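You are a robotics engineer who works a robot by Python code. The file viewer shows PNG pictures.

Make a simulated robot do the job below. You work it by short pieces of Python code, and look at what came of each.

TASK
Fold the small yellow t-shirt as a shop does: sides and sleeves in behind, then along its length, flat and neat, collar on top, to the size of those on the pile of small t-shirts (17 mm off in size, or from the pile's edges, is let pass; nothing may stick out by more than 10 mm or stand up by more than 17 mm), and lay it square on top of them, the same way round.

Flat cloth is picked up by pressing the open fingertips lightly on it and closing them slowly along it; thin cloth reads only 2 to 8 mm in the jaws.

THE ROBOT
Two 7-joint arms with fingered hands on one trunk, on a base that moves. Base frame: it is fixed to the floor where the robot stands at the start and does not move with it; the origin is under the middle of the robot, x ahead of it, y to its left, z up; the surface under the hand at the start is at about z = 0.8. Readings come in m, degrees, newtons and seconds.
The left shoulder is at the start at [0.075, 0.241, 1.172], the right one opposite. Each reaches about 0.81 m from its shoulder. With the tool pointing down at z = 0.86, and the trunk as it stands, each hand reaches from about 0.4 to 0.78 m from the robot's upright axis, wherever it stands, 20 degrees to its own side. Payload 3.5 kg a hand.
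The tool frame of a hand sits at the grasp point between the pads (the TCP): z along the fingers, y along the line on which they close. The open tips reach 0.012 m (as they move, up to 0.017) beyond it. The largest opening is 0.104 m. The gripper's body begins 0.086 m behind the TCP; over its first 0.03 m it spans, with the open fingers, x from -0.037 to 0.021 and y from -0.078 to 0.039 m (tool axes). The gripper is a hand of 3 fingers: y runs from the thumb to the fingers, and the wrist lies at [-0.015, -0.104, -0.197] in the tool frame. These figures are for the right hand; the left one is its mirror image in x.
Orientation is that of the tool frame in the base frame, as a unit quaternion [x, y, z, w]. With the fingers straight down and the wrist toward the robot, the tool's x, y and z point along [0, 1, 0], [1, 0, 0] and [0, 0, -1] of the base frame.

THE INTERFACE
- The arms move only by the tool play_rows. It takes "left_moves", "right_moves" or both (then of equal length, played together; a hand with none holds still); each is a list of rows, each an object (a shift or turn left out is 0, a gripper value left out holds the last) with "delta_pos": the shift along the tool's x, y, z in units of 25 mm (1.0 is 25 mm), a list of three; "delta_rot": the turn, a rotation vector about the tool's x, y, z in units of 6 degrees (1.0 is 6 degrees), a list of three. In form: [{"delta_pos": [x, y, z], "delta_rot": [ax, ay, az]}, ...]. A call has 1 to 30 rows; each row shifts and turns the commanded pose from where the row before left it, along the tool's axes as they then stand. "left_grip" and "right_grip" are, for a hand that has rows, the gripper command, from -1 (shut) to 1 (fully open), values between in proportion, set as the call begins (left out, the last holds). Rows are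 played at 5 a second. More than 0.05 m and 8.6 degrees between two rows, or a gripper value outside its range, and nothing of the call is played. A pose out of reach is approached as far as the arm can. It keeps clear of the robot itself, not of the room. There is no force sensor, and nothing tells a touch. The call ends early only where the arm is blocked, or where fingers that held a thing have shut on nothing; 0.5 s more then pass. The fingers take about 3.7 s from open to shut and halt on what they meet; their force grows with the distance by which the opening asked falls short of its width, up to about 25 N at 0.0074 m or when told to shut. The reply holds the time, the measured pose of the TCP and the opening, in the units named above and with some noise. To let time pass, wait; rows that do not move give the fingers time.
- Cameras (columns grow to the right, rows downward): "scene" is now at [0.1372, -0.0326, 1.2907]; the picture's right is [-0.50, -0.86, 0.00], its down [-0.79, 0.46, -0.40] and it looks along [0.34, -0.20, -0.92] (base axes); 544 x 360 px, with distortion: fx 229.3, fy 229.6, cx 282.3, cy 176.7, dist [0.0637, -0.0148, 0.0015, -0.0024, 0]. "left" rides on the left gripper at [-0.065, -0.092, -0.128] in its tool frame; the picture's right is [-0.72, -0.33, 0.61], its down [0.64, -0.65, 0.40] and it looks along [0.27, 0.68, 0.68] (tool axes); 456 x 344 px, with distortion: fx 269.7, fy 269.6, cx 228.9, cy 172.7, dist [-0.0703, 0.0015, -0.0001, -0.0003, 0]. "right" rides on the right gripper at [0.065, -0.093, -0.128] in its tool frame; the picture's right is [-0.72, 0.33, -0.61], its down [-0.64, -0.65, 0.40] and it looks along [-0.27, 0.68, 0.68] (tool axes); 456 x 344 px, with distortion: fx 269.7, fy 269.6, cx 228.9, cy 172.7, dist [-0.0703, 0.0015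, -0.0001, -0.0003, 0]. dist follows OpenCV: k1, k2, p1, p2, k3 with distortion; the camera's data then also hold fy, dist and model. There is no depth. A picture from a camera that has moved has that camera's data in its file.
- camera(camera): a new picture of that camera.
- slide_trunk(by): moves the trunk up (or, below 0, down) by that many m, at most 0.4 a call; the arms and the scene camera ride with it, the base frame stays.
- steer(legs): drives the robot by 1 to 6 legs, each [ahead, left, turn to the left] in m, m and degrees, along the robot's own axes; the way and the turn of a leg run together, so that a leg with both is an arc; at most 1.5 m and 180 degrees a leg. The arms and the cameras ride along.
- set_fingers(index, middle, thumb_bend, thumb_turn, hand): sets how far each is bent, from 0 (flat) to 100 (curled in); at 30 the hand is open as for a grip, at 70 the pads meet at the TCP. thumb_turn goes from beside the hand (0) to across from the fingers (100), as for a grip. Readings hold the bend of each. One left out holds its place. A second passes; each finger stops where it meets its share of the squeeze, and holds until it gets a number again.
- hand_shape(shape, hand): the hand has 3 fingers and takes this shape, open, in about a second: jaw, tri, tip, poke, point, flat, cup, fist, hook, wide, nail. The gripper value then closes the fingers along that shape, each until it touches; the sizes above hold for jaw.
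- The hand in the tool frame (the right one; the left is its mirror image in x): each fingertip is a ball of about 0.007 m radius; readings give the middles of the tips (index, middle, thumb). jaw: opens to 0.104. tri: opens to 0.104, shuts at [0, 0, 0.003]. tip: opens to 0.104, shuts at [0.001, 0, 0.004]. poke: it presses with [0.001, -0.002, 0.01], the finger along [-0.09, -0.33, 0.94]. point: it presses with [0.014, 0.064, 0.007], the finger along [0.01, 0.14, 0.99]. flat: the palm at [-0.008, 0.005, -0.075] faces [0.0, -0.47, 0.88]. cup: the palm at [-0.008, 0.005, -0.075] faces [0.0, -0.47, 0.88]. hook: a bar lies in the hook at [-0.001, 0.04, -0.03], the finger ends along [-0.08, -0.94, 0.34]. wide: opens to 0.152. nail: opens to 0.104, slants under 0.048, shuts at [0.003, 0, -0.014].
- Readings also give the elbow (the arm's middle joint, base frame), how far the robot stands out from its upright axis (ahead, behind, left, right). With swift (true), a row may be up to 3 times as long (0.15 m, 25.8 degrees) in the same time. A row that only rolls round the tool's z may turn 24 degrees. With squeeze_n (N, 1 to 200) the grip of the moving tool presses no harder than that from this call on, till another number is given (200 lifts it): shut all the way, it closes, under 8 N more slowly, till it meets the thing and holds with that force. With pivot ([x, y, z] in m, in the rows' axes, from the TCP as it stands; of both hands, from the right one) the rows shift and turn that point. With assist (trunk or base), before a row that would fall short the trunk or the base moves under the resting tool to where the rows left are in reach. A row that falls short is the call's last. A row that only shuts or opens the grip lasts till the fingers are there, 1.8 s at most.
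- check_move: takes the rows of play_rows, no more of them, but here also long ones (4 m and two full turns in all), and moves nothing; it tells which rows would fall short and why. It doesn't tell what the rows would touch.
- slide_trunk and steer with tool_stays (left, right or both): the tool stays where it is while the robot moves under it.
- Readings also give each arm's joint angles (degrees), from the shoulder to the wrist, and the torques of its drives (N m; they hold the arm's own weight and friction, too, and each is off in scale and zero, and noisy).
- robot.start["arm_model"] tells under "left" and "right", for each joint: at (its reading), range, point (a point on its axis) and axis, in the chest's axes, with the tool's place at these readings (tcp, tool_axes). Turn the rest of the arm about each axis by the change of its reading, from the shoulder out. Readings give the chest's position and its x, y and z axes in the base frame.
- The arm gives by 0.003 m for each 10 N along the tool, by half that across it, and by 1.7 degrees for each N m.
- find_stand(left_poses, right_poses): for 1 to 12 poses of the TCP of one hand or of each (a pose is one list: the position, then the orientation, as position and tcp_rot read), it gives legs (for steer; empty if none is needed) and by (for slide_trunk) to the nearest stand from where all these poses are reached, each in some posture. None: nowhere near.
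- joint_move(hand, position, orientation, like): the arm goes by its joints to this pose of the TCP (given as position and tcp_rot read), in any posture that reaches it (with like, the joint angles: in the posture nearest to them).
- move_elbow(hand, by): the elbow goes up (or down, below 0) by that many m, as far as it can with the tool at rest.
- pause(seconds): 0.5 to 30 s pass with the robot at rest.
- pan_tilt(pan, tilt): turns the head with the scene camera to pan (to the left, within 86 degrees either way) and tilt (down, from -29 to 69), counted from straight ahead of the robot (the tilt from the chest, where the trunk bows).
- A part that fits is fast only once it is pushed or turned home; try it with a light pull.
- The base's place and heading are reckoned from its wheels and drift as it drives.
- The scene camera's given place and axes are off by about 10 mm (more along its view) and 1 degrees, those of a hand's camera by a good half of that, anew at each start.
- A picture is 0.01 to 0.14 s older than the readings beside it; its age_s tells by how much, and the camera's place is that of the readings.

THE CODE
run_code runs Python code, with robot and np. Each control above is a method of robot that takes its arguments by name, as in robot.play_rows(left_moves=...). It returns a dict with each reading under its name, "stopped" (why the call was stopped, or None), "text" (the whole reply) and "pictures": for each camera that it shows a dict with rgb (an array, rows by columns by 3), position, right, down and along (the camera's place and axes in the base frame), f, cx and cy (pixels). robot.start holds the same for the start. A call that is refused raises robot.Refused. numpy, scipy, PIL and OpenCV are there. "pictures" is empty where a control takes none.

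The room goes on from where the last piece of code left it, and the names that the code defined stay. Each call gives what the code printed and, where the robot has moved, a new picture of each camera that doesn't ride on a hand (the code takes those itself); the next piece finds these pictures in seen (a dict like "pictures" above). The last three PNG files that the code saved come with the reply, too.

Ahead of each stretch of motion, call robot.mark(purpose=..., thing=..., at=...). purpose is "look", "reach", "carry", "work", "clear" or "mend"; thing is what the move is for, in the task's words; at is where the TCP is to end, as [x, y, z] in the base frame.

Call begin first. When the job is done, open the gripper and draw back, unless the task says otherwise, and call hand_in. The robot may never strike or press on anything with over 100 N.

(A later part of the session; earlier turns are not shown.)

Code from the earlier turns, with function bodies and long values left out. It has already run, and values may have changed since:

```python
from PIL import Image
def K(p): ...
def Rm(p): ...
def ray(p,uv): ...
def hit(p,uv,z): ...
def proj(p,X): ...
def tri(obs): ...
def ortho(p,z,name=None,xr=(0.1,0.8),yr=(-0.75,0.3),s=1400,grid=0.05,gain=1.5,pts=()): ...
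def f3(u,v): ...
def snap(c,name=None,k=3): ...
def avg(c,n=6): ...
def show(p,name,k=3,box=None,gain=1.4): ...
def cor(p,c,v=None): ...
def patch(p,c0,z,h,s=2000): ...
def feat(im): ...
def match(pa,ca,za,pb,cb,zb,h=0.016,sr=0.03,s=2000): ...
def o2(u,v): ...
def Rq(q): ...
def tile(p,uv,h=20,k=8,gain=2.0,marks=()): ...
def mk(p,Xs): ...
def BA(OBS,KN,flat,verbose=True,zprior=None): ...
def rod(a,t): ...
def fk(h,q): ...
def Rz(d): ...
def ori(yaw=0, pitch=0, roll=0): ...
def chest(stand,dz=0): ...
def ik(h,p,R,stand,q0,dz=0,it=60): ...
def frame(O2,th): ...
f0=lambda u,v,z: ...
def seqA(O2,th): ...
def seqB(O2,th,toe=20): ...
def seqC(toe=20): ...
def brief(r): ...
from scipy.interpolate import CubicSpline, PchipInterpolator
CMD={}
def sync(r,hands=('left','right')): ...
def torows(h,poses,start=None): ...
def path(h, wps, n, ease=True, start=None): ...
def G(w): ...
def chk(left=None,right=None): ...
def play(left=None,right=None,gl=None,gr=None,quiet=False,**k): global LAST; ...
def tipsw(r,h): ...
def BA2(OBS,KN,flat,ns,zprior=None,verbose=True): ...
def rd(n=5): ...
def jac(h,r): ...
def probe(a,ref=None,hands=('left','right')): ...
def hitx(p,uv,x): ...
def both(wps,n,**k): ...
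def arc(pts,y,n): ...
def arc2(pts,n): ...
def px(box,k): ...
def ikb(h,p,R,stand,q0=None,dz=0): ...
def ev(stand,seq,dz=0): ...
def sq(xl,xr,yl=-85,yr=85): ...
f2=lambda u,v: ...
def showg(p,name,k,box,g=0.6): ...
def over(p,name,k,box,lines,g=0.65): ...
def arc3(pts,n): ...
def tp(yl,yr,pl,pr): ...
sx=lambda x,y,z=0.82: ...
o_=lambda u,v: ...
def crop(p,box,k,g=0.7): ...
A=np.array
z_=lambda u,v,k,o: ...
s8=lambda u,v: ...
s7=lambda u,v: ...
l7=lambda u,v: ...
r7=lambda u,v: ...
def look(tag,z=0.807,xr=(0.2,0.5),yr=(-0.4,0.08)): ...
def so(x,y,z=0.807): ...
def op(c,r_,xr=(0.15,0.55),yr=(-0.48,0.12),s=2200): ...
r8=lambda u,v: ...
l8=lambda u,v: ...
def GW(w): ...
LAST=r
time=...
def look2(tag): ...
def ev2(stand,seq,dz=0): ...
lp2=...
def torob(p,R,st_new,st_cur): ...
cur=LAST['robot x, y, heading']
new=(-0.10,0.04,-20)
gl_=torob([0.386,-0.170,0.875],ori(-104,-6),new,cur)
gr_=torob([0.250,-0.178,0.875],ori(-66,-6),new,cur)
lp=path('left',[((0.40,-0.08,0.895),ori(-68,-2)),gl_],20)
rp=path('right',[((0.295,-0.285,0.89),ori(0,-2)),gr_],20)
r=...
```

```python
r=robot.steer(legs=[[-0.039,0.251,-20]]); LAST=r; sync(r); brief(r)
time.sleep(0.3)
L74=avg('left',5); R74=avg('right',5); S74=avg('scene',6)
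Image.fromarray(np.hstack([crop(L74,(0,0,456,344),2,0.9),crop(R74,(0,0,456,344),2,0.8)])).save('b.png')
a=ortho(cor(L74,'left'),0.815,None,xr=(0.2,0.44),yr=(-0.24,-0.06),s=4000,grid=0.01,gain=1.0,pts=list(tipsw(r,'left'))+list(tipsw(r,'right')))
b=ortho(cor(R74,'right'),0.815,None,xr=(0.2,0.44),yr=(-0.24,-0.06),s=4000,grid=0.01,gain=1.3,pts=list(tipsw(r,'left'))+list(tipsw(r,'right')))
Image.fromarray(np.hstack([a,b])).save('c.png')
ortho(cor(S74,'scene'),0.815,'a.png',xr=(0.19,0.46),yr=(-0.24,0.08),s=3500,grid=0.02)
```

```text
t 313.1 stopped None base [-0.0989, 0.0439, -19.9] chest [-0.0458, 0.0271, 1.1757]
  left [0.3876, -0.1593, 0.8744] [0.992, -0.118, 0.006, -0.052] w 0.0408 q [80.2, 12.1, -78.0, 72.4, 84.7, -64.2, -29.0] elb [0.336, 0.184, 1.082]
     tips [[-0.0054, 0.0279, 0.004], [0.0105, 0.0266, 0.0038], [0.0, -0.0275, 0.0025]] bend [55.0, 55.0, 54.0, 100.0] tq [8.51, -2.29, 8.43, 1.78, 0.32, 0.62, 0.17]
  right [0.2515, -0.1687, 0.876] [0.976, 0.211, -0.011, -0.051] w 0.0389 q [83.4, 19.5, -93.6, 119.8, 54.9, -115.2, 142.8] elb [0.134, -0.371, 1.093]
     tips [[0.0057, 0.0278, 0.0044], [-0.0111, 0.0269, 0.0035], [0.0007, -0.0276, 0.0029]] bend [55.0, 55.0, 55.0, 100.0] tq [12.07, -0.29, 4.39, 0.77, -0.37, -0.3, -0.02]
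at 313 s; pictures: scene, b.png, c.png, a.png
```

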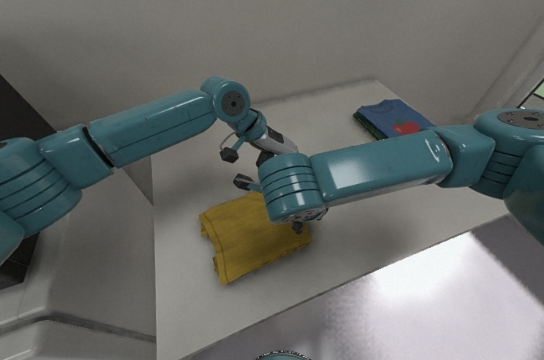

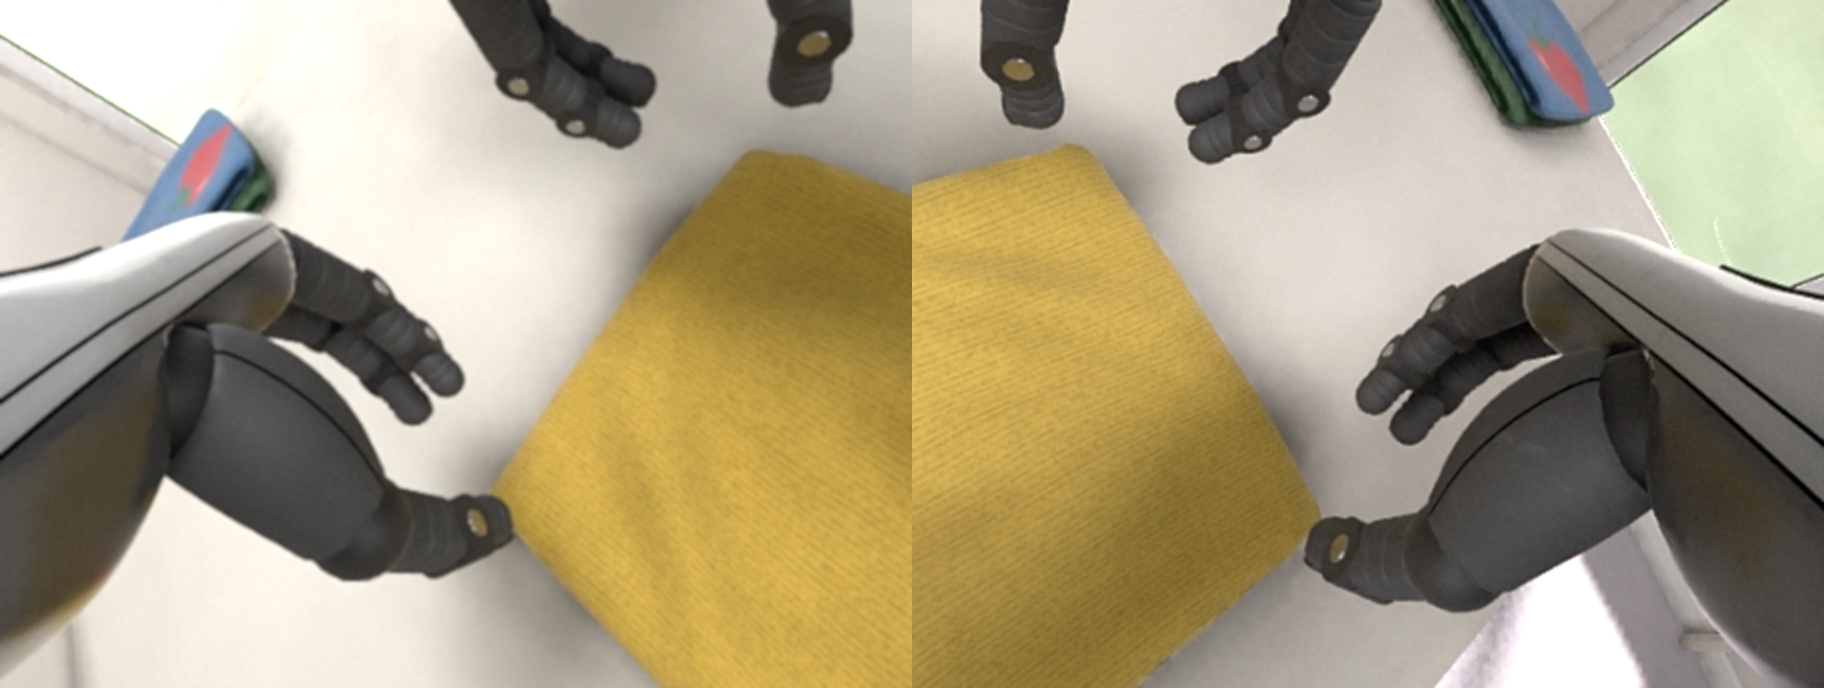

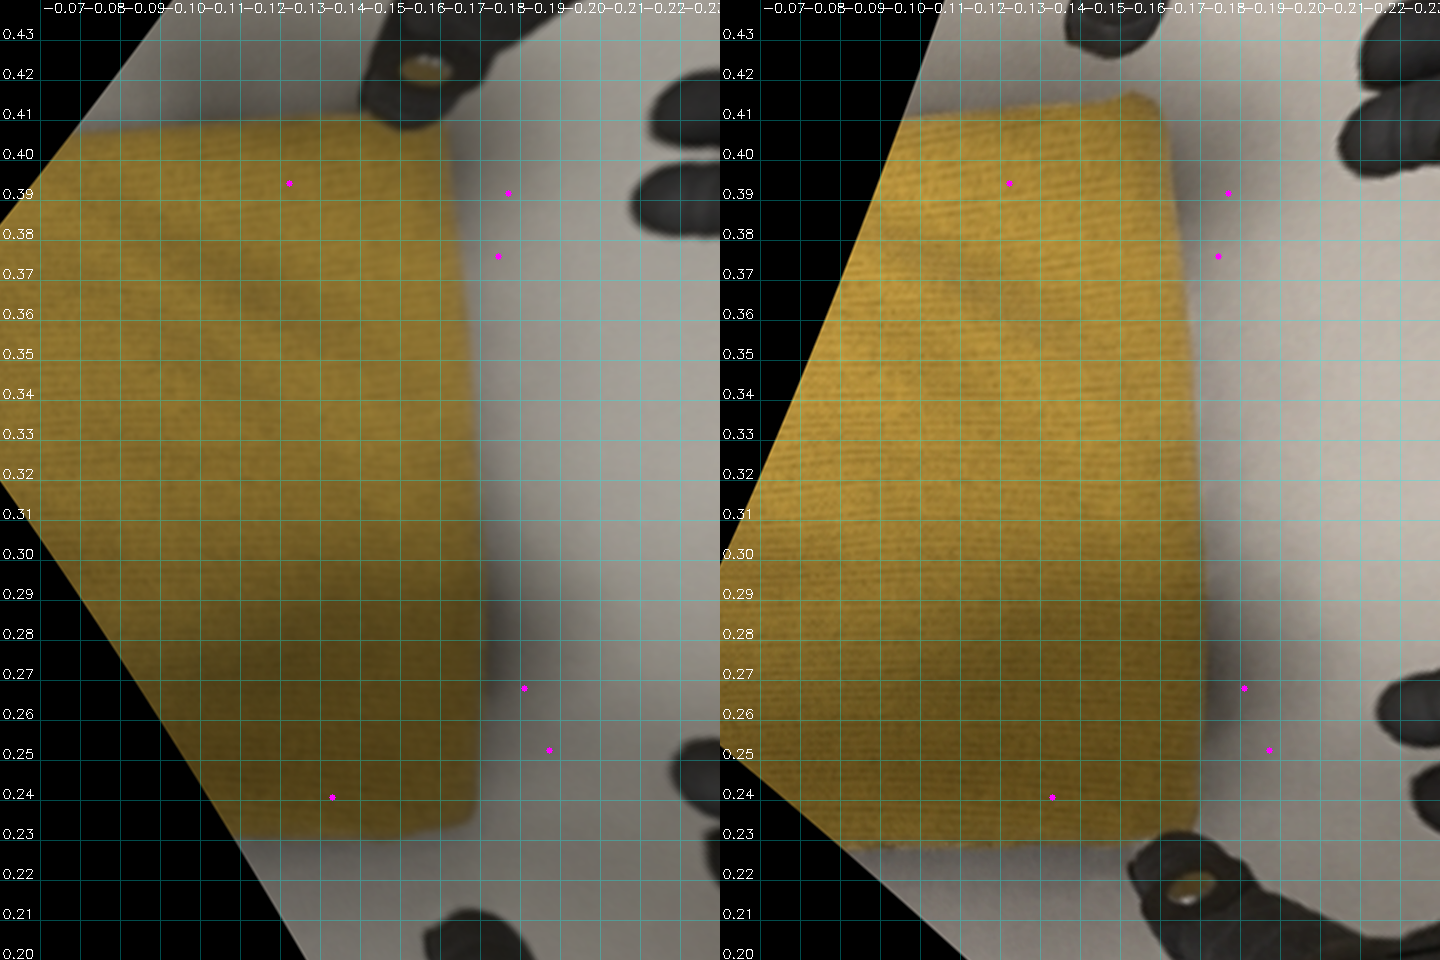

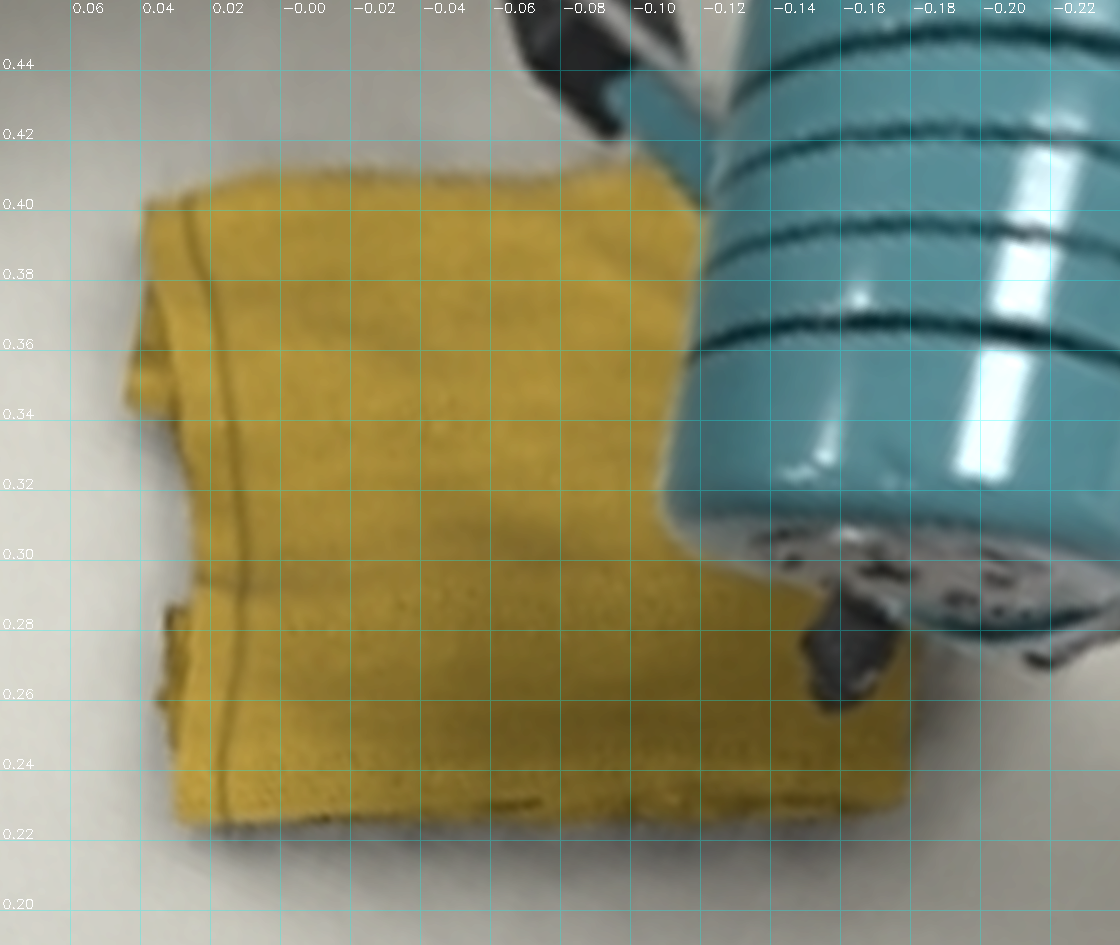

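```python
lp=path('left',[((0.384,-0.154,0.845),ori(-106,-8.5)),((0.384,-0.153,0.8160),ori(-106,-8.5))],9)
rp=path('right',[((0.257,-0.166,0.845),ori(-66,-8)),((0.257,-0.1655,0.8155),ori(-66,-8.5))],9)
r=chk(lp,rp)
if 'every row is in reach' in r['text']:
    robot.mark(purpose='reach',thing='fold end of the small yellow t-shirt',at=[0.384,-0.153,0.816])
    r=play(lp,rp,gl=GW(0.046),gr=GW(0.046),quiet=False); probe(r)
    time.sleep(0.3); look2('75')
```

```text
every row is in reach
left fingertips at the last pose, as now bent (base frame): [[0.371, -0.177, 0.808], [0.387, -0.182, 0.808], [0.392, -0.127, 0.817]]
right fingertips at the last pose, as now bent (base frame): [[0.273, -0.187, 0.807], [0.258, -0.194, 0.807], [0.246, -0.14, 0.816]]
left pos [0.3838, -0.154, 0.8162] err mm [-0.2 -1.   0.2] deg [ 0.1  0.  -0. ] w 0.0468
right pos [0.2572, -0.1653, 0.8165] err mm [0.2 0.2 1. ] deg [-0.  -0.3 -0.1] w 0.0463
NOTE ["left joints allow a turn about the tool's z of: [30.0, -60.0]", "right joints allow a turn about the tool's z of: [40.0, -120.0]"]
t 315.9 stopped None base [-0.0989, 0.0444, -19.9] chest [-0.046, 0.0274, 1.1757]
  left [0.3838, -0.154, 0.8162] [0.988, -0.139, 0.01, -0.074] w 0.0468 q [75.6, 9.6, -80.3, 66.6, 82.9, -61.8, -35.0] elb [0.324, 0.174, 1.058]
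     tips [[-0.0061, 0.0302, 0.0031], [0.0105, 0.0294, 0.0041], [0.0005, -0.0318, 0.0035]] bend [53.0, 53.0, 52.0, 100.0] tq [7.57, -3.13, 7.11, 1.88, 0.21, 0.46, 0.19]
  right [0.2572, -0.1653, 0.8165] [0.976, 0.207, -0.013, -0.072] w 0.0463 q [83.4, 18.4, -103.7, 113.4, 52.5, -103.0, 144.9] elb [0.135, -0.366, 1.088]
     tips [[0.0053, 0.0299, 0.0041], [-0.0106, 0.0302, 0.0033], [0.0003, -0.0311, 0.0028]] bend [52.0, 53.0, 52.0, 100.0] tq [11.1, 0.02, 3.63, 1.24, -0.06, -0.17, -0.04]
   left tipz [3.1 4.1 3.5] tipy [ 30.2  29.4 -31.8] low [0.8016 0.8008 0.8105]
   right tipz [4.1 3.3 2.8] tipy [ 29.9  30.2 -31.1] low [0.8011 0.8018 0.8113]
at 316 s; pictures: scene, b.png, a.png
```

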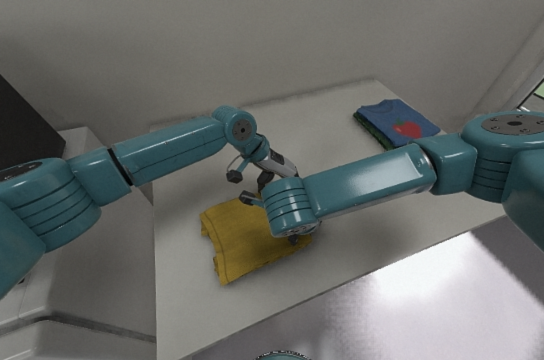

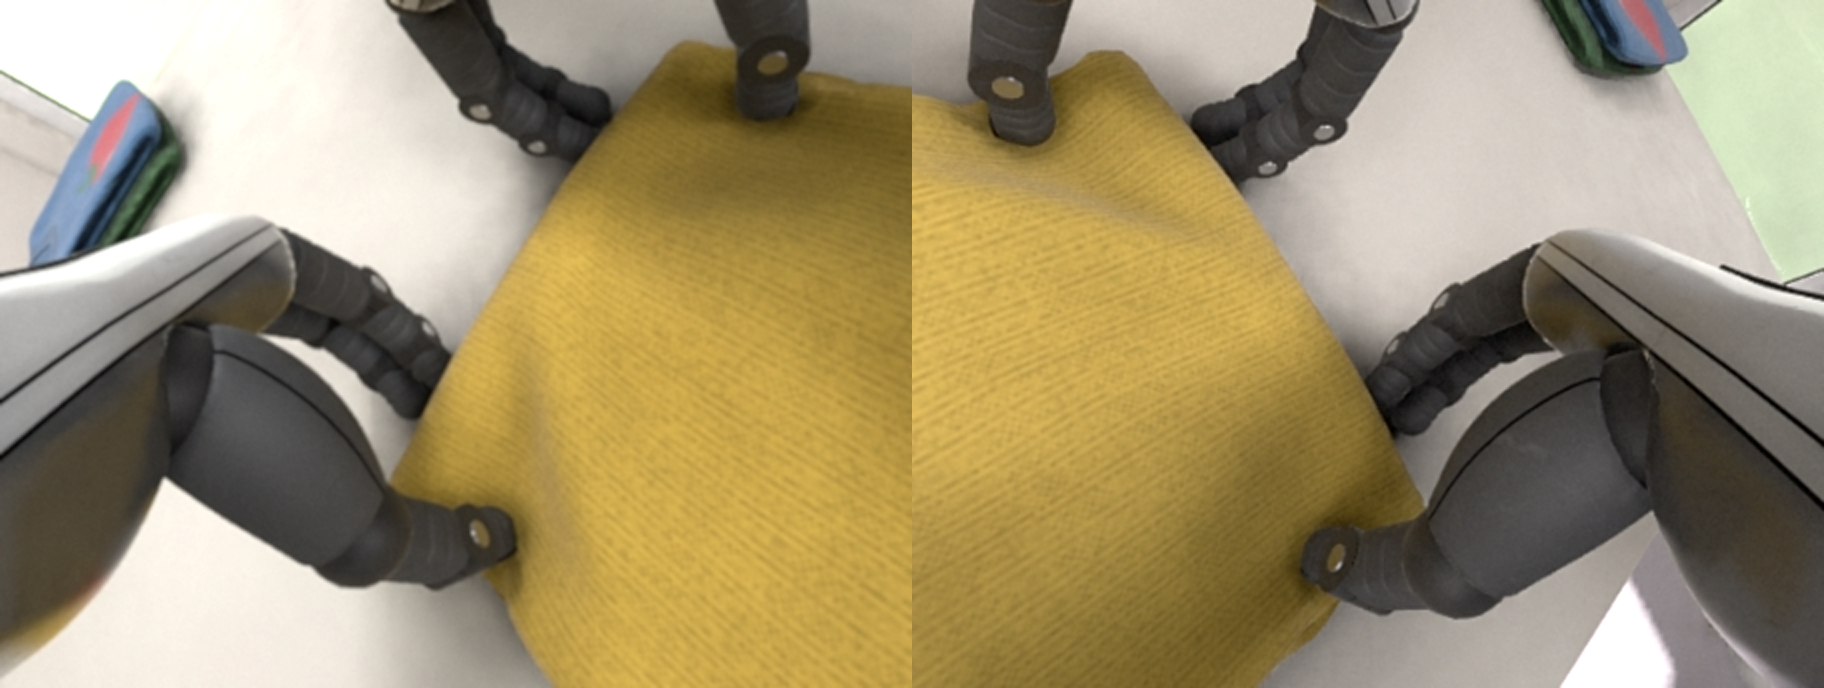

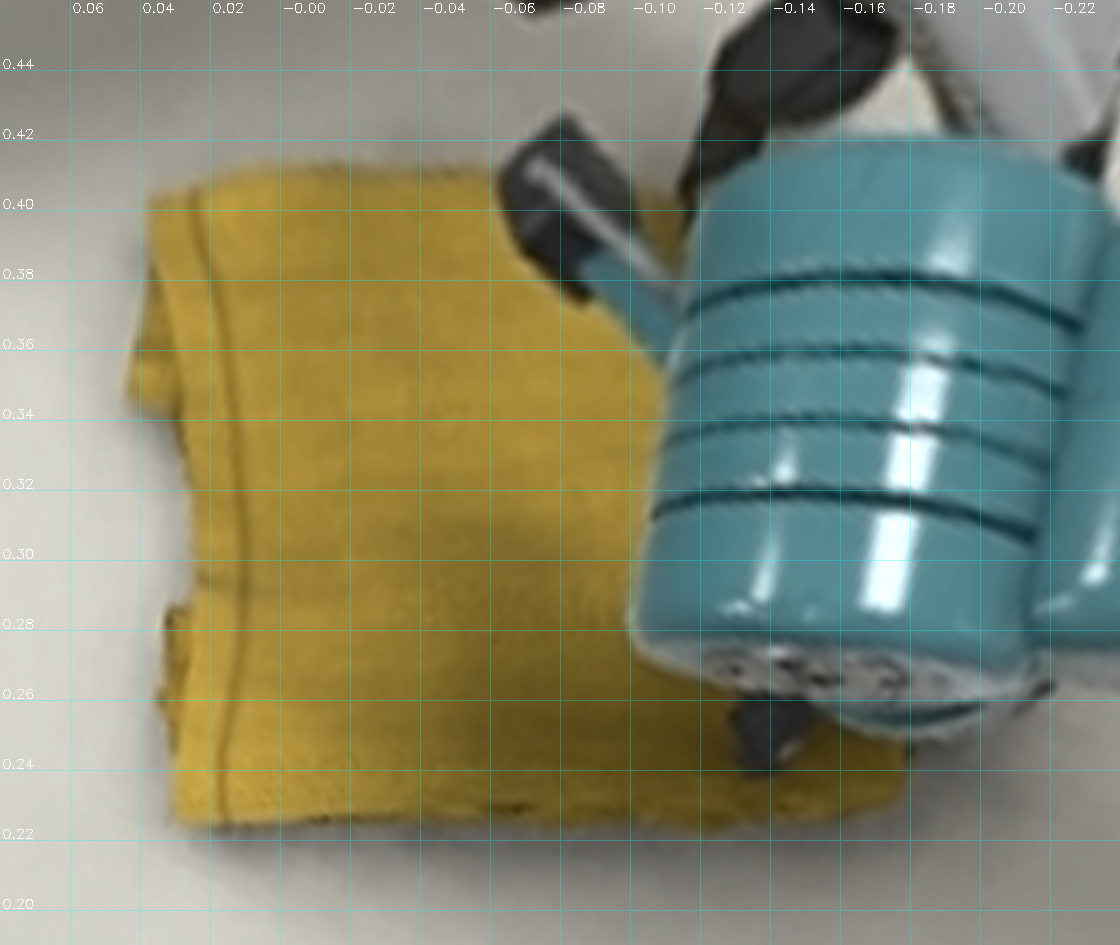

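```python
lp=path('left',[((0.3825,-0.158,0.8160),ori(-106,-11.5))],3,ease=False); lp+=[lp[-1]]
rp=path('right',[((0.259,-0.170,0.8155),ori(-66,-11))],3,ease=False); rp+=[rp[-1]]
r=play(lp,rp,gl=GW(0.032),gr=GW(0.032),quiet=True); probe(r)
time.sleep(0.3); look2('76')
```

```text
left pos [0.3824, -0.1588, 0.8164] err mm [-0.1 -0.8  0.4] deg [-0.1 -0.2  0. ] w 0.0211
right pos [0.259, -0.1703, 0.8162] err mm [ 0.  -0.3  0.7] deg [ 0.  -0.1 -0.1] w 0.0209
NOTE ["left joints allow a turn about the tool's z of: [30.0, -40.0]", "right joints allow a turn about the tool's z of: [40.0, -240.0]"]
   left tipz [1.2 2.6 0.3] tipy [ 12.5  14.7 -10. ] low [0.8057 0.804  0.8111]
   right tipz [2.9 3.4 0.7] tipy [ 13.3  15.9 -11.5] low [0.8038 0.8028 0.8107]
at 318 s; pictures: scene, b.png, a.png
```

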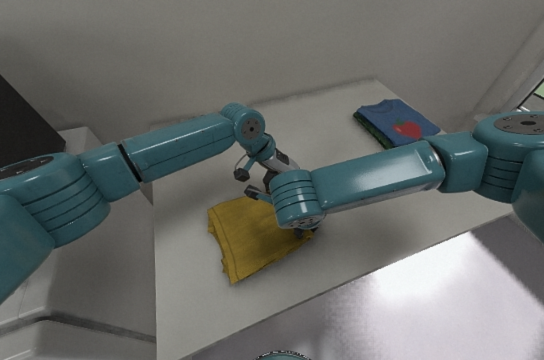

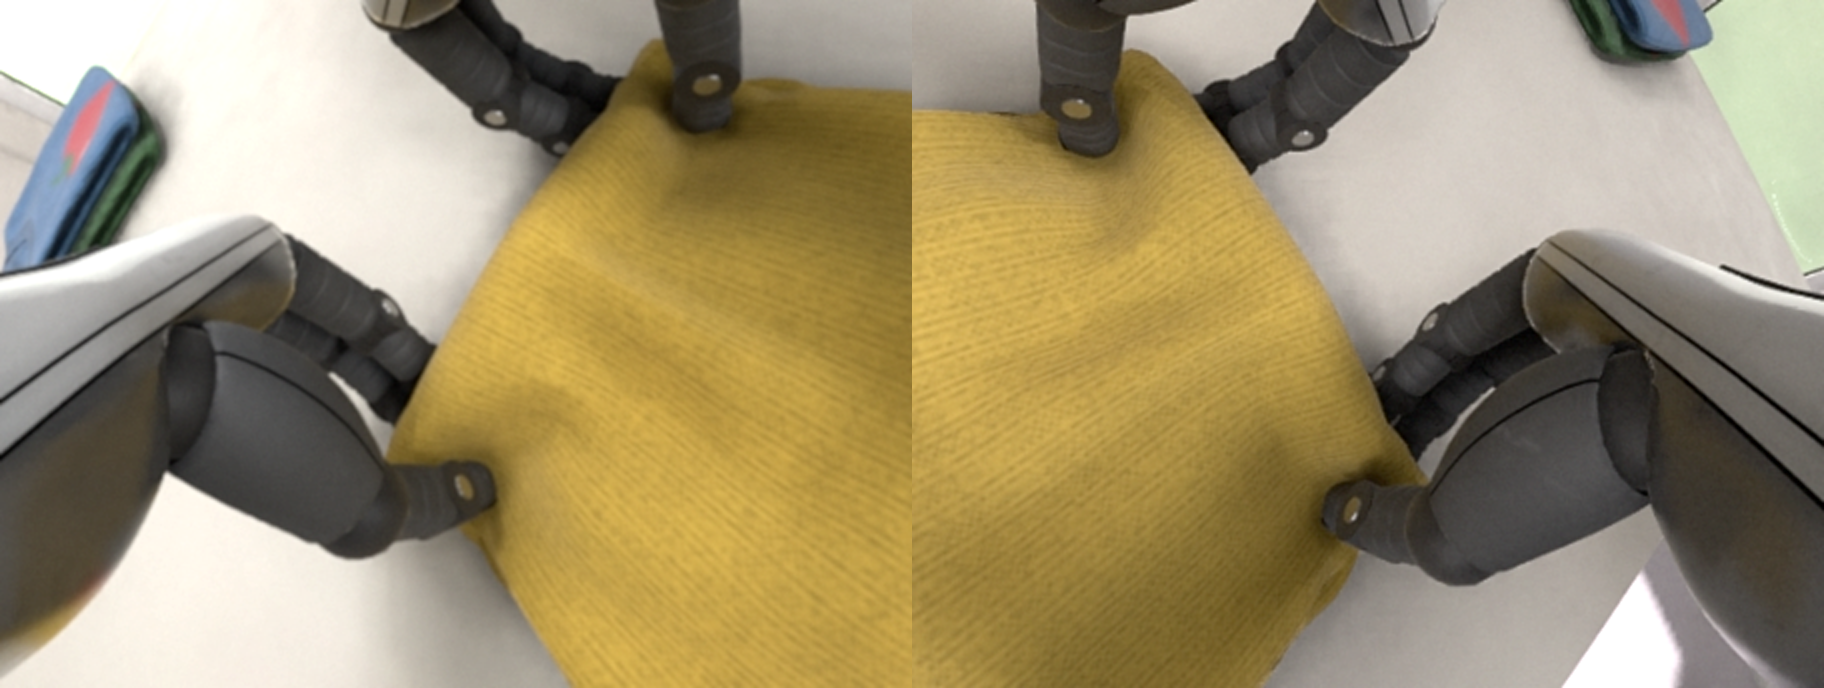

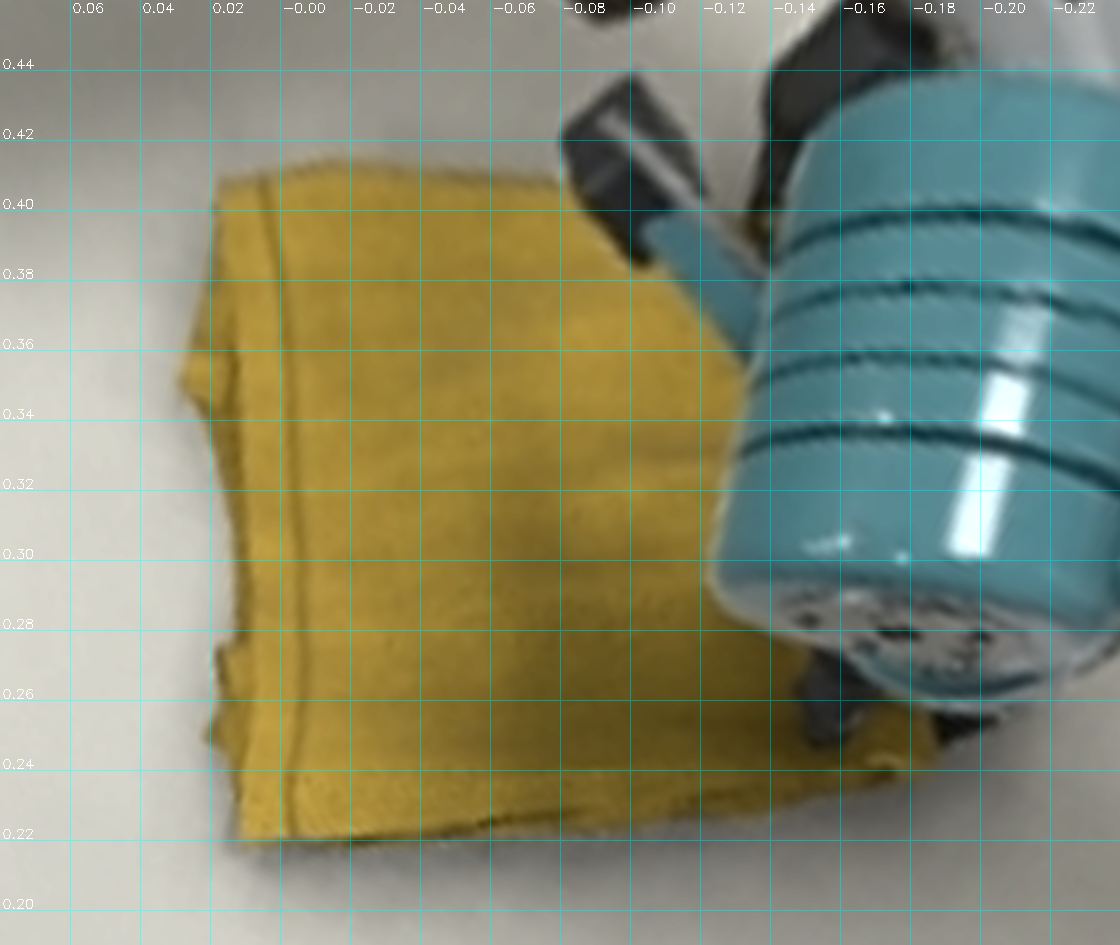

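```python
lp=path('left',[((0.3845,-0.158,0.8138),ori(-106,-13))],3,ease=False); lp+=[lp[-1]]*3
rp=path('right',[((0.257,-0.170,0.8138),ori(-66,-12))],3,ease=False); rp+=[rp[-1]]*3
r=play(lp,rp,gl=-1,gr=-1,quiet=True); probe(r)
lp=path('left',[((0.3885,-0.160,0.855),ori(-106,-4))],6); rp=path('right',[((0.253,-0.171,0.855),ori(-66,-2))],6)
chk(lp,rp)
robot.mark(purpose='carry',thing='small yellow t-shirt',at=[0.3885,-0.160,0.855])
r=play(lp,rp,quiet=False); probe(r)
time.sleep(0.3); look2('77')
```

```text
left pos [0.3835, -0.1591, 0.815] err mm [-1.  -1.1  1.2] deg [-0. -0.  0.] w 0.0067
right pos [0.2577, -0.1698, 0.8156] err mm [0.7 0.2 1.8] deg [ 0.1 -0.1 -0.1] w 0.007
NOTE ["left joints allow a turn about the tool's z of: [30.0, -50.0]", "right joints allow a turn about the tool's z of: [40.0, -240.0]"]
   left tipz [2.6 3.7 1.4] tipy [ 8.   8.  -9.9] low [0.8037 0.8026 0.8089]
   right tipz [2.4 3.1 1.2] tipy [ 8.2  9.2 -9.9] low [0.8045 0.8036 0.8095]
every row is in reach
left fingertips at the last pose, as now bent (base frame): [[0.384, -0.168, 0.851], [0.397, -0.171, 0.851], [0.391, -0.151, 0.853]]
right fingertips at the last pose, as now bent (base frame): [[0.258, -0.178, 0.852], [0.246, -0.184, 0.852], [0.249, -0.162, 0.853]]
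left pos [0.3877, -0.161, 0.854] err mm [-0.8 -1.  -1. ] deg [ 0.2  0.1 -0.1] w 0.0048
right pos [0.2535, -0.1715, 0.8552] err mm [ 0.5 -0.5  0.2] deg [-0.   0.  -0.2] w 0.0053
NOTE ["left joints allow a turn about the tool's z of: [40.0, -80.0]", "right joints allow a turn about the tool's z of: [30.0, -120.0]"]
t 321.6 stopped None base [-0.0989, 0.0444, -19.9] chest [-0.0455, 0.0271, 1.1753]
  left [0.3877, -0.161, 0.854] [0.989, -0.14, 0.004, -0.036] w 0.0048 q [77.1, 11.6, -76.7, 69.7, 85.4, -62.8, -35.2] elb [0.331, 0.183, 1.067]
     tips [[-0.0047, 0.0088, 0.004], [0.0092, 0.0074, 0.0042], [-0.0022, -0.0102, 0.0019]] bend [69.0, 69.0, 67.0, 100.0] tq [9.23, -1.48, 8.74, 0.88, -0.18, 0.73, 0.04]
  right [0.2535, -0.1715, 0.8552] [0.978, 0.206, -0.004, -0.017] w 0.0053 q [92.2, 15.0, -107.5, 117.6, 58.8, -107.3, 151.4] elb [0.153, -0.354, 1.13]
     tips [[0.0026, 0.0088, 0.0035], [-0.0097, 0.0087, 0.0024], [-0.0001, -0.0083, 0.0025]] bend [69.0, 69.0, 68.0, 100.0] tq [11.66, -0.65, 4.28, 1.07, 0.39, -0.63, -0.15]
   left tipz [4.  4.2 1.9] tipy [  8.8   7.4 -10.2] low [0.8424 0.8423 0.8458]
   right tipz [3.5 2.4 2.5] tipy [ 8.8  8.7 -8.3] low [0.8444 0.8455 0.846 ]
at 322 s; pictures: scene, b.png, a.png
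```

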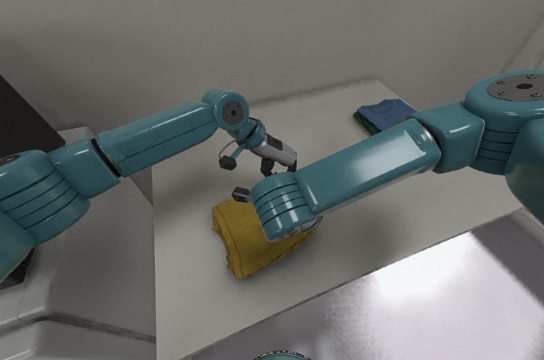

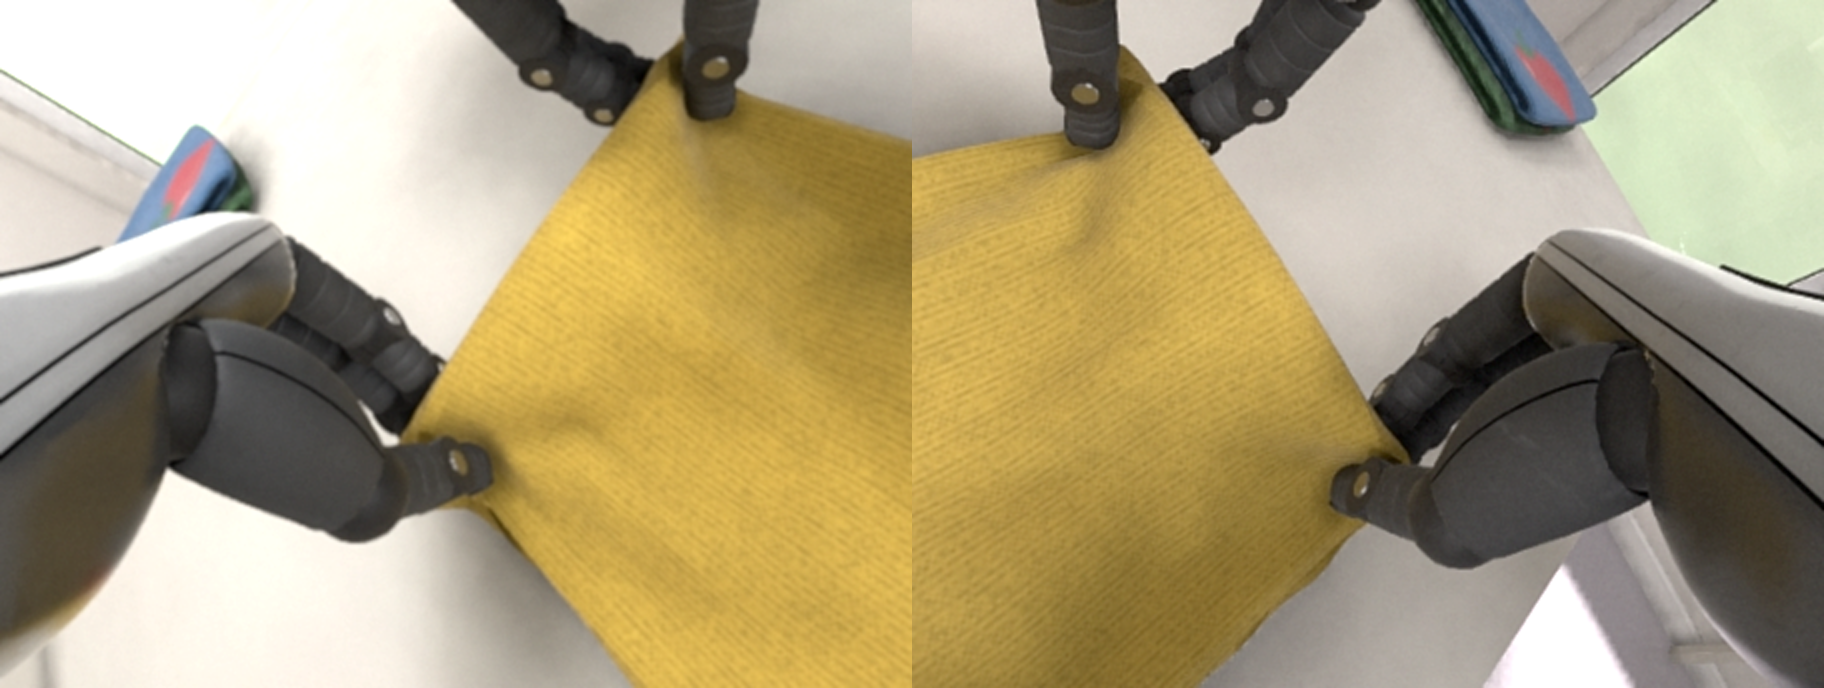

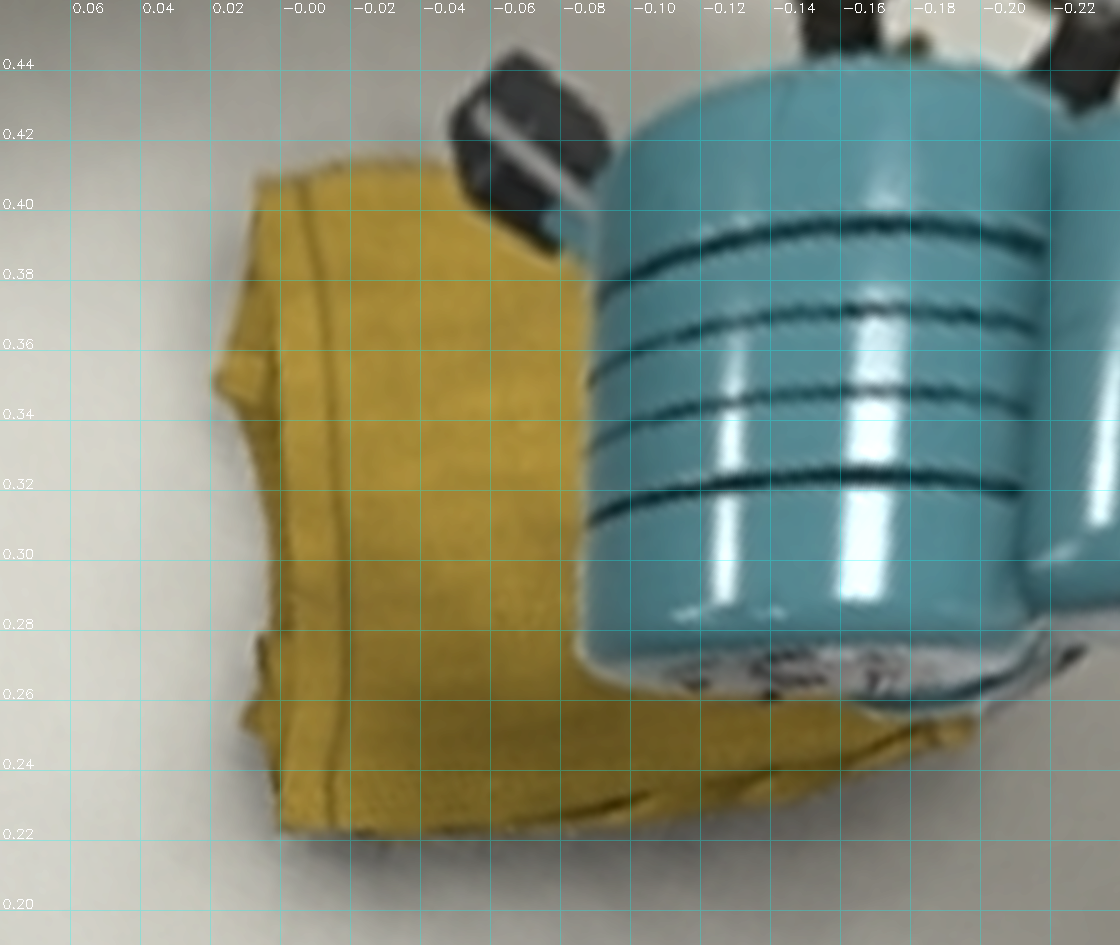

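```python
print([l for l in LAST['text'].split('\n') if l.startswith(('trunk','stands','head'))])
def pair(c,ang,z,pitch,sep=0.135,toe=(-20,20),skew=0):
    # ang: heading of the fingers' side; left hand is on the left of it
    n=A([-np.sin(np.radians(ang)),np.cos(np.radians(ang))])
    return (np.r_[A(c)+n*sep/2,z],ori(ang+toe[0],pitch)),(np.r_[A(c)-n*sep/2,z],ori(ang+toe[1],pitch))
d=CMD['left'][0]-CMD['right'][0]; print(d,np.degrees(np.arctan2(-d[0],d[1])),np.linalg.norm(d))
def seqrows(keys,n):
    keys=np.array(keys,float); t=np.arange(1,n+1)/n
    q=PchipInterpolator(np.linspace(0,1,len(keys)),keys)(t)
    ps=[pair(a[:2],a[2],a[3],a[4],a[5]) for a in q]
    return [p[0] for p in ps],[p[1] for p in ps]
keys=[(0.3207,-0.1655,-85.5,0.855,-3,0.136),(0.322,-0.160,-85,0.91,4,0.136),(0.325,-0.150,-82,0.97,10,0.136),(0.335,-0.145,-72,1.03,14,0.136),(0.36,-0.15,-50,1.06,18,0.136),(0.385,-0.15,-20,1.065,22,0.136)]
lp,rp=seqrows(keys,30)
r=chk(lp,rp)
ev2((-0.0989,0.0444,-19.9),[(str(i),lp[i][0],lp[i][1],rp[i][0],rp[i][1]) for i in (0,5,11,17,23,29)])
```

```text
['trunk travel left (down, up): [-0.27, 0.484]', 'stands out: [0.59, 0.24, 0.34, 0.36]', 'head pan, tilt: [-5.1, 50.0]']
[0.1355 0.011  0.    ] -85.35885978925452 0.13594576124322524
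every row is in reach
left fingertips at the last pose, as now bent (base frame): [[0.412, -0.097, 1.064], [0.421, -0.085, 1.064], [0.4, -0.083, 1.059]]
right fingertips at the last pose, as now bent (base frame): [[0.371, -0.211, 1.065], [0.371, -0.224, 1.065], [0.354, -0.214, 1.06]]
stand (-0.0989, 0.0444, -19.9) 0
0      |l e  0 d0.50 el[0.33, 0.19, 1.07] q[78, 15, -78, 72, 89, -60, -36] |r e  0 d0.35 el[0.15, -0.35, 1.15] q[96, 13, -109, 117, 62, -105, 152]
5      |l e  0 d0.49 el[0.33, 0.22, 1.07] q[77, 19, -70, 79, 89, -63, -35] |r e  0 d0.35 el[0.17, -0.31, 1.23] q[111, 5, -115, 119, 74, -101, 158]
11     |l e  0 d0.46 el[0.34, 0.24, 1.08] q[78, 24, -63, 87, 91, -64, -29] |r e  0 d0.34 el[0.15, -0.28, 1.3] q[126, 0, -116, 121, 84, -98, 157]
17     |l e  0 d0.43 el[0.34, 0.28, 1.1] q[81, 30, -60, 96, 87, -62, -14] |r e  0 d0.32 el[0.12, -0.29, 1.34] q[135, 5, -112, 125, 81, -98, 146]
23     |l e  0 d0.38 el[0.34, 0.31, 1.12] q[84, 37, -62, 111, 66, -59, 21] |r e  0 d0.29 el[0.1, -0.39, 1.3] q[127, 23, -106, 132, 57, -96, 118]
29     |l e  0 d0.32 el[0.35, 0.3, 1.14] q[89, 36, -72, 126, 37, -80, 66] |r e  0 d0.31 el[0.04, -0.47, 1.2] q[107, 44, -91, 128, 41, -68, 76]
at 322 s; pictures: scene
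```

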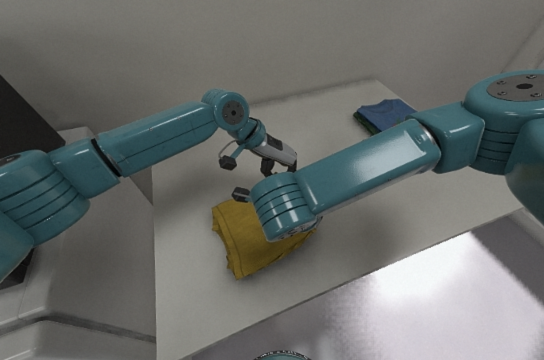

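```python
robot.mark(purpose='carry',thing='small yellow t-shirt',at=[0.3885,-0.160,1.065])
r=robot.slide_trunk(by=0.21); LAST=r; old=dict(CMD); sync(r); brief(r)
print(r['text'][:300])
time.sleep(0.5)
L78=avg('left',4); R78=avg('right',4); S78=avg('scene',6)
Image.fromarray(np.hstack([crop(L78,(0,0,456,344),2,0.9),crop(R78,(0,0,456,344),2,0.8)])).save('b.png')
Image.fromarray(crop(S78,(170,100,400,330),4,0.7)).save('a.png')
```

```text
t 324.7 stopped None base [-0.0988, 0.0444, -19.9] chest [-0.0873, 0.0421, 1.3851]
  left [0.3884, -0.1608, 1.0633] [0.989, -0.141, 0.003, -0.035] w 0.0048 q [62.8, -1.0, -50.4, 49.8, 67.8, -75.5, -51.0] elb [0.259, 0.145, 1.255]
     tips [[-0.0047, 0.0088, 0.004], [0.0092, 0.0074, 0.0042], [-0.0022, -0.0102, 0.0019]] bend [69.0, 69.0, 67.0, 100.0] tq [9.74, -3.0, 5.92, 3.67, -0.05, 0.81, 0.01]
  right [0.2537, -0.1708, 1.0648] [0.978, 0.208, -0.004, -0.017] w 0.0053 q [70.4, 17.6, -90.7, 109.1, 43.4, -115.2, 132.3] elb [0.089, -0.344, 1.277]
     tips [[0.0026, 0.0088, 0.0035], [-0.0097, 0.0087, 0.0024], [-0.0001, -0.0083, 0.0025]] bend [69.0, 69.0, 68.0, 100.0] tq [12.19, -0.05, 4.31, 1.98, 0.19, -0.65, -0.18]
t: 324.7
left_position: [0.3884, -0.1608, 1.0633]
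left_tcp_rot: [0.989, -0.141, 0.003, -0.035]
left_gripper_width: 0.0048
left_shape: wide
left_bend: [69.0, 69.0, 67.0, 100.0]
left_fingertips: [[-0.0047, 0.0088, 0.004], [0.0092, 0.0074, 0.0042], [-0.0022, -0.0102, 0.0019]]
left_joint angles: [62.8,
at 325 s; pictures: scene, b.png, a.png
```

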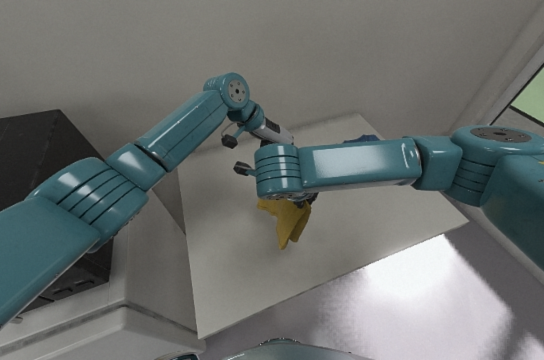

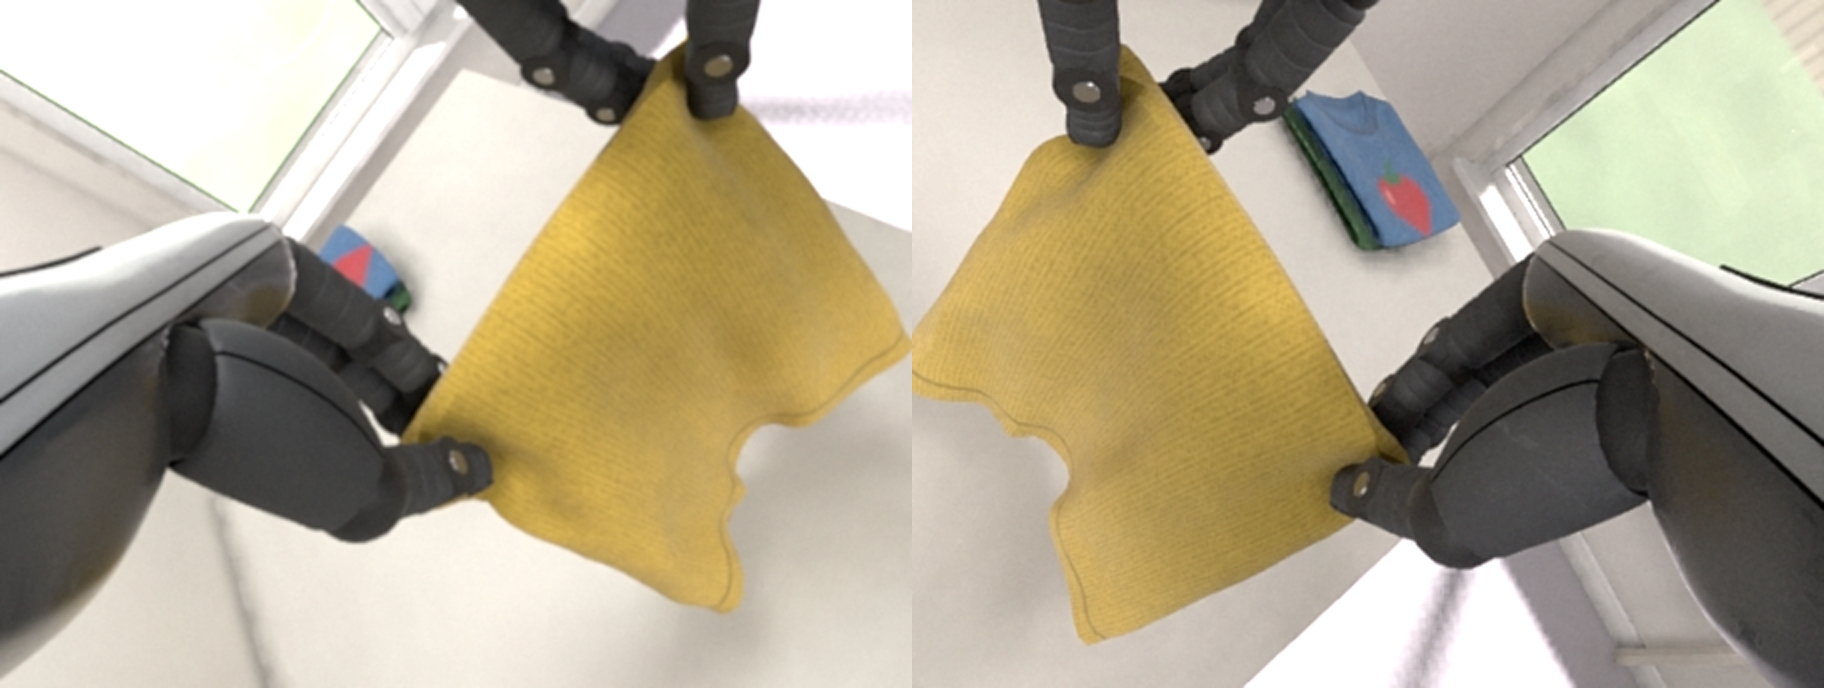

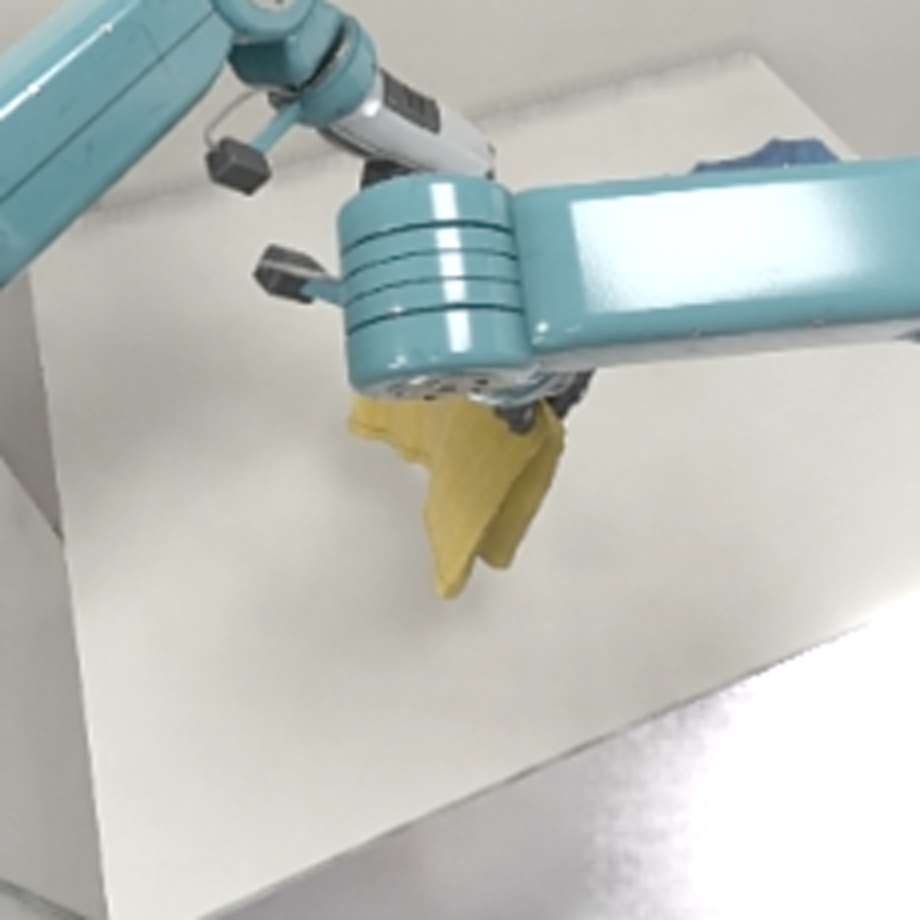

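```python
keys=[(0.321,-0.1658,-85.6,1.064,-3,0.136),(0.328,-0.167,-76,1.068,4,0.136),(0.352,-0.166,-55,1.072,13,0.136),(0.385,-0.150,-31,1.075,21,0.136),(0.40,-0.136,-20,1.076,25,0.136)]
lp,rp=seqrows(keys,22)
r=chk(lp,rp)
if 'every row is in reach' in r['text']:
    robot.mark(purpose='carry',thing='small yellow t-shirt',at=[0.423,-0.072,1.076])
    r=play(lp,rp)
    time.sleep(0.6)
    L79=avg('left',4); R79=avg('right',4); S79=avg('scene',6)
    Image.fromarray(np.hstack([crop(L79,(0,0,456,344),2,0.9),crop(R79,(0,0,456,344),2,0.8)])).save('b.png')
    Image.fromarray(crop(S79,(170,100,400,330),4,0.7)).save('a.png')
```

```text
every row is in reach
left fingertips at the last pose, as now bent (base frame): [[0.427, -0.082, 1.078], [0.436, -0.07, 1.077], [0.415, -0.068, 1.071]]
right fingertips at the last pose, as now bent (base frame): [[0.386, -0.198, 1.076], [0.385, -0.211, 1.077], [0.369, -0.201, 1.071]]
left pos [0.4234, -0.0725, 1.0766] err mm [ 0.1 -0.4  0.6] deg [ 0.1 -0.2  0.1] w 0.0043
right pos [0.3759, -0.1996, 1.076] err mm [-0.8  0.3  0. ] deg [0.1 0.1 0.1] w 0.0043
NOTE ["left joints allow a turn about the tool's z of: [220.0, -30.0]", "right joints allow a turn about the tool's z of: [130.0, -330.0]"]
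t 330.4 stopped None base [-0.0989, 0.0444, -19.9] chest [-0.0878, 0.0422, 1.3851]
  left [0.4234, -0.0725, 1.0766] [0.884, 0.413, 0.094, 0.196] w 0.0043 q [21.8, 12.8, -32.0, 106.6, 4.0, -56.6, 19.5] elb [0.147, 0.269, 1.114]
     tips [[-0.0059, 0.0087, 0.0044], [0.0105, 0.0087, 0.004], [-0.0002, -0.0085, 0.0021]] bend [69.0, 68.0, 67.0, 100.0] tq [5.59, -0.86, 5.07, 6.1, -0.45, 0.73, 0.16]
  right [0.3759, -0.1996, 1.076] [0.69, 0.691, 0.153, 0.152] w 0.0043 q [84.1, 33.4, -114.9, 107.5, 1.0, -52.5, 101.8] elb [0.049, -0.415, 1.337]
     tips [[0.0056, 0.01, 0.0032], [-0.0107, 0.0083, 0.0028], [0.0037, -0.008, 0.0021]] bend [68.0, 70.0, 68.0, 100.0] tq [13.78, 1.14, 4.31, 0.1, -0.53, -0.42, -0.06]
at 331 s; pictures: scene, b.png, a.png
```

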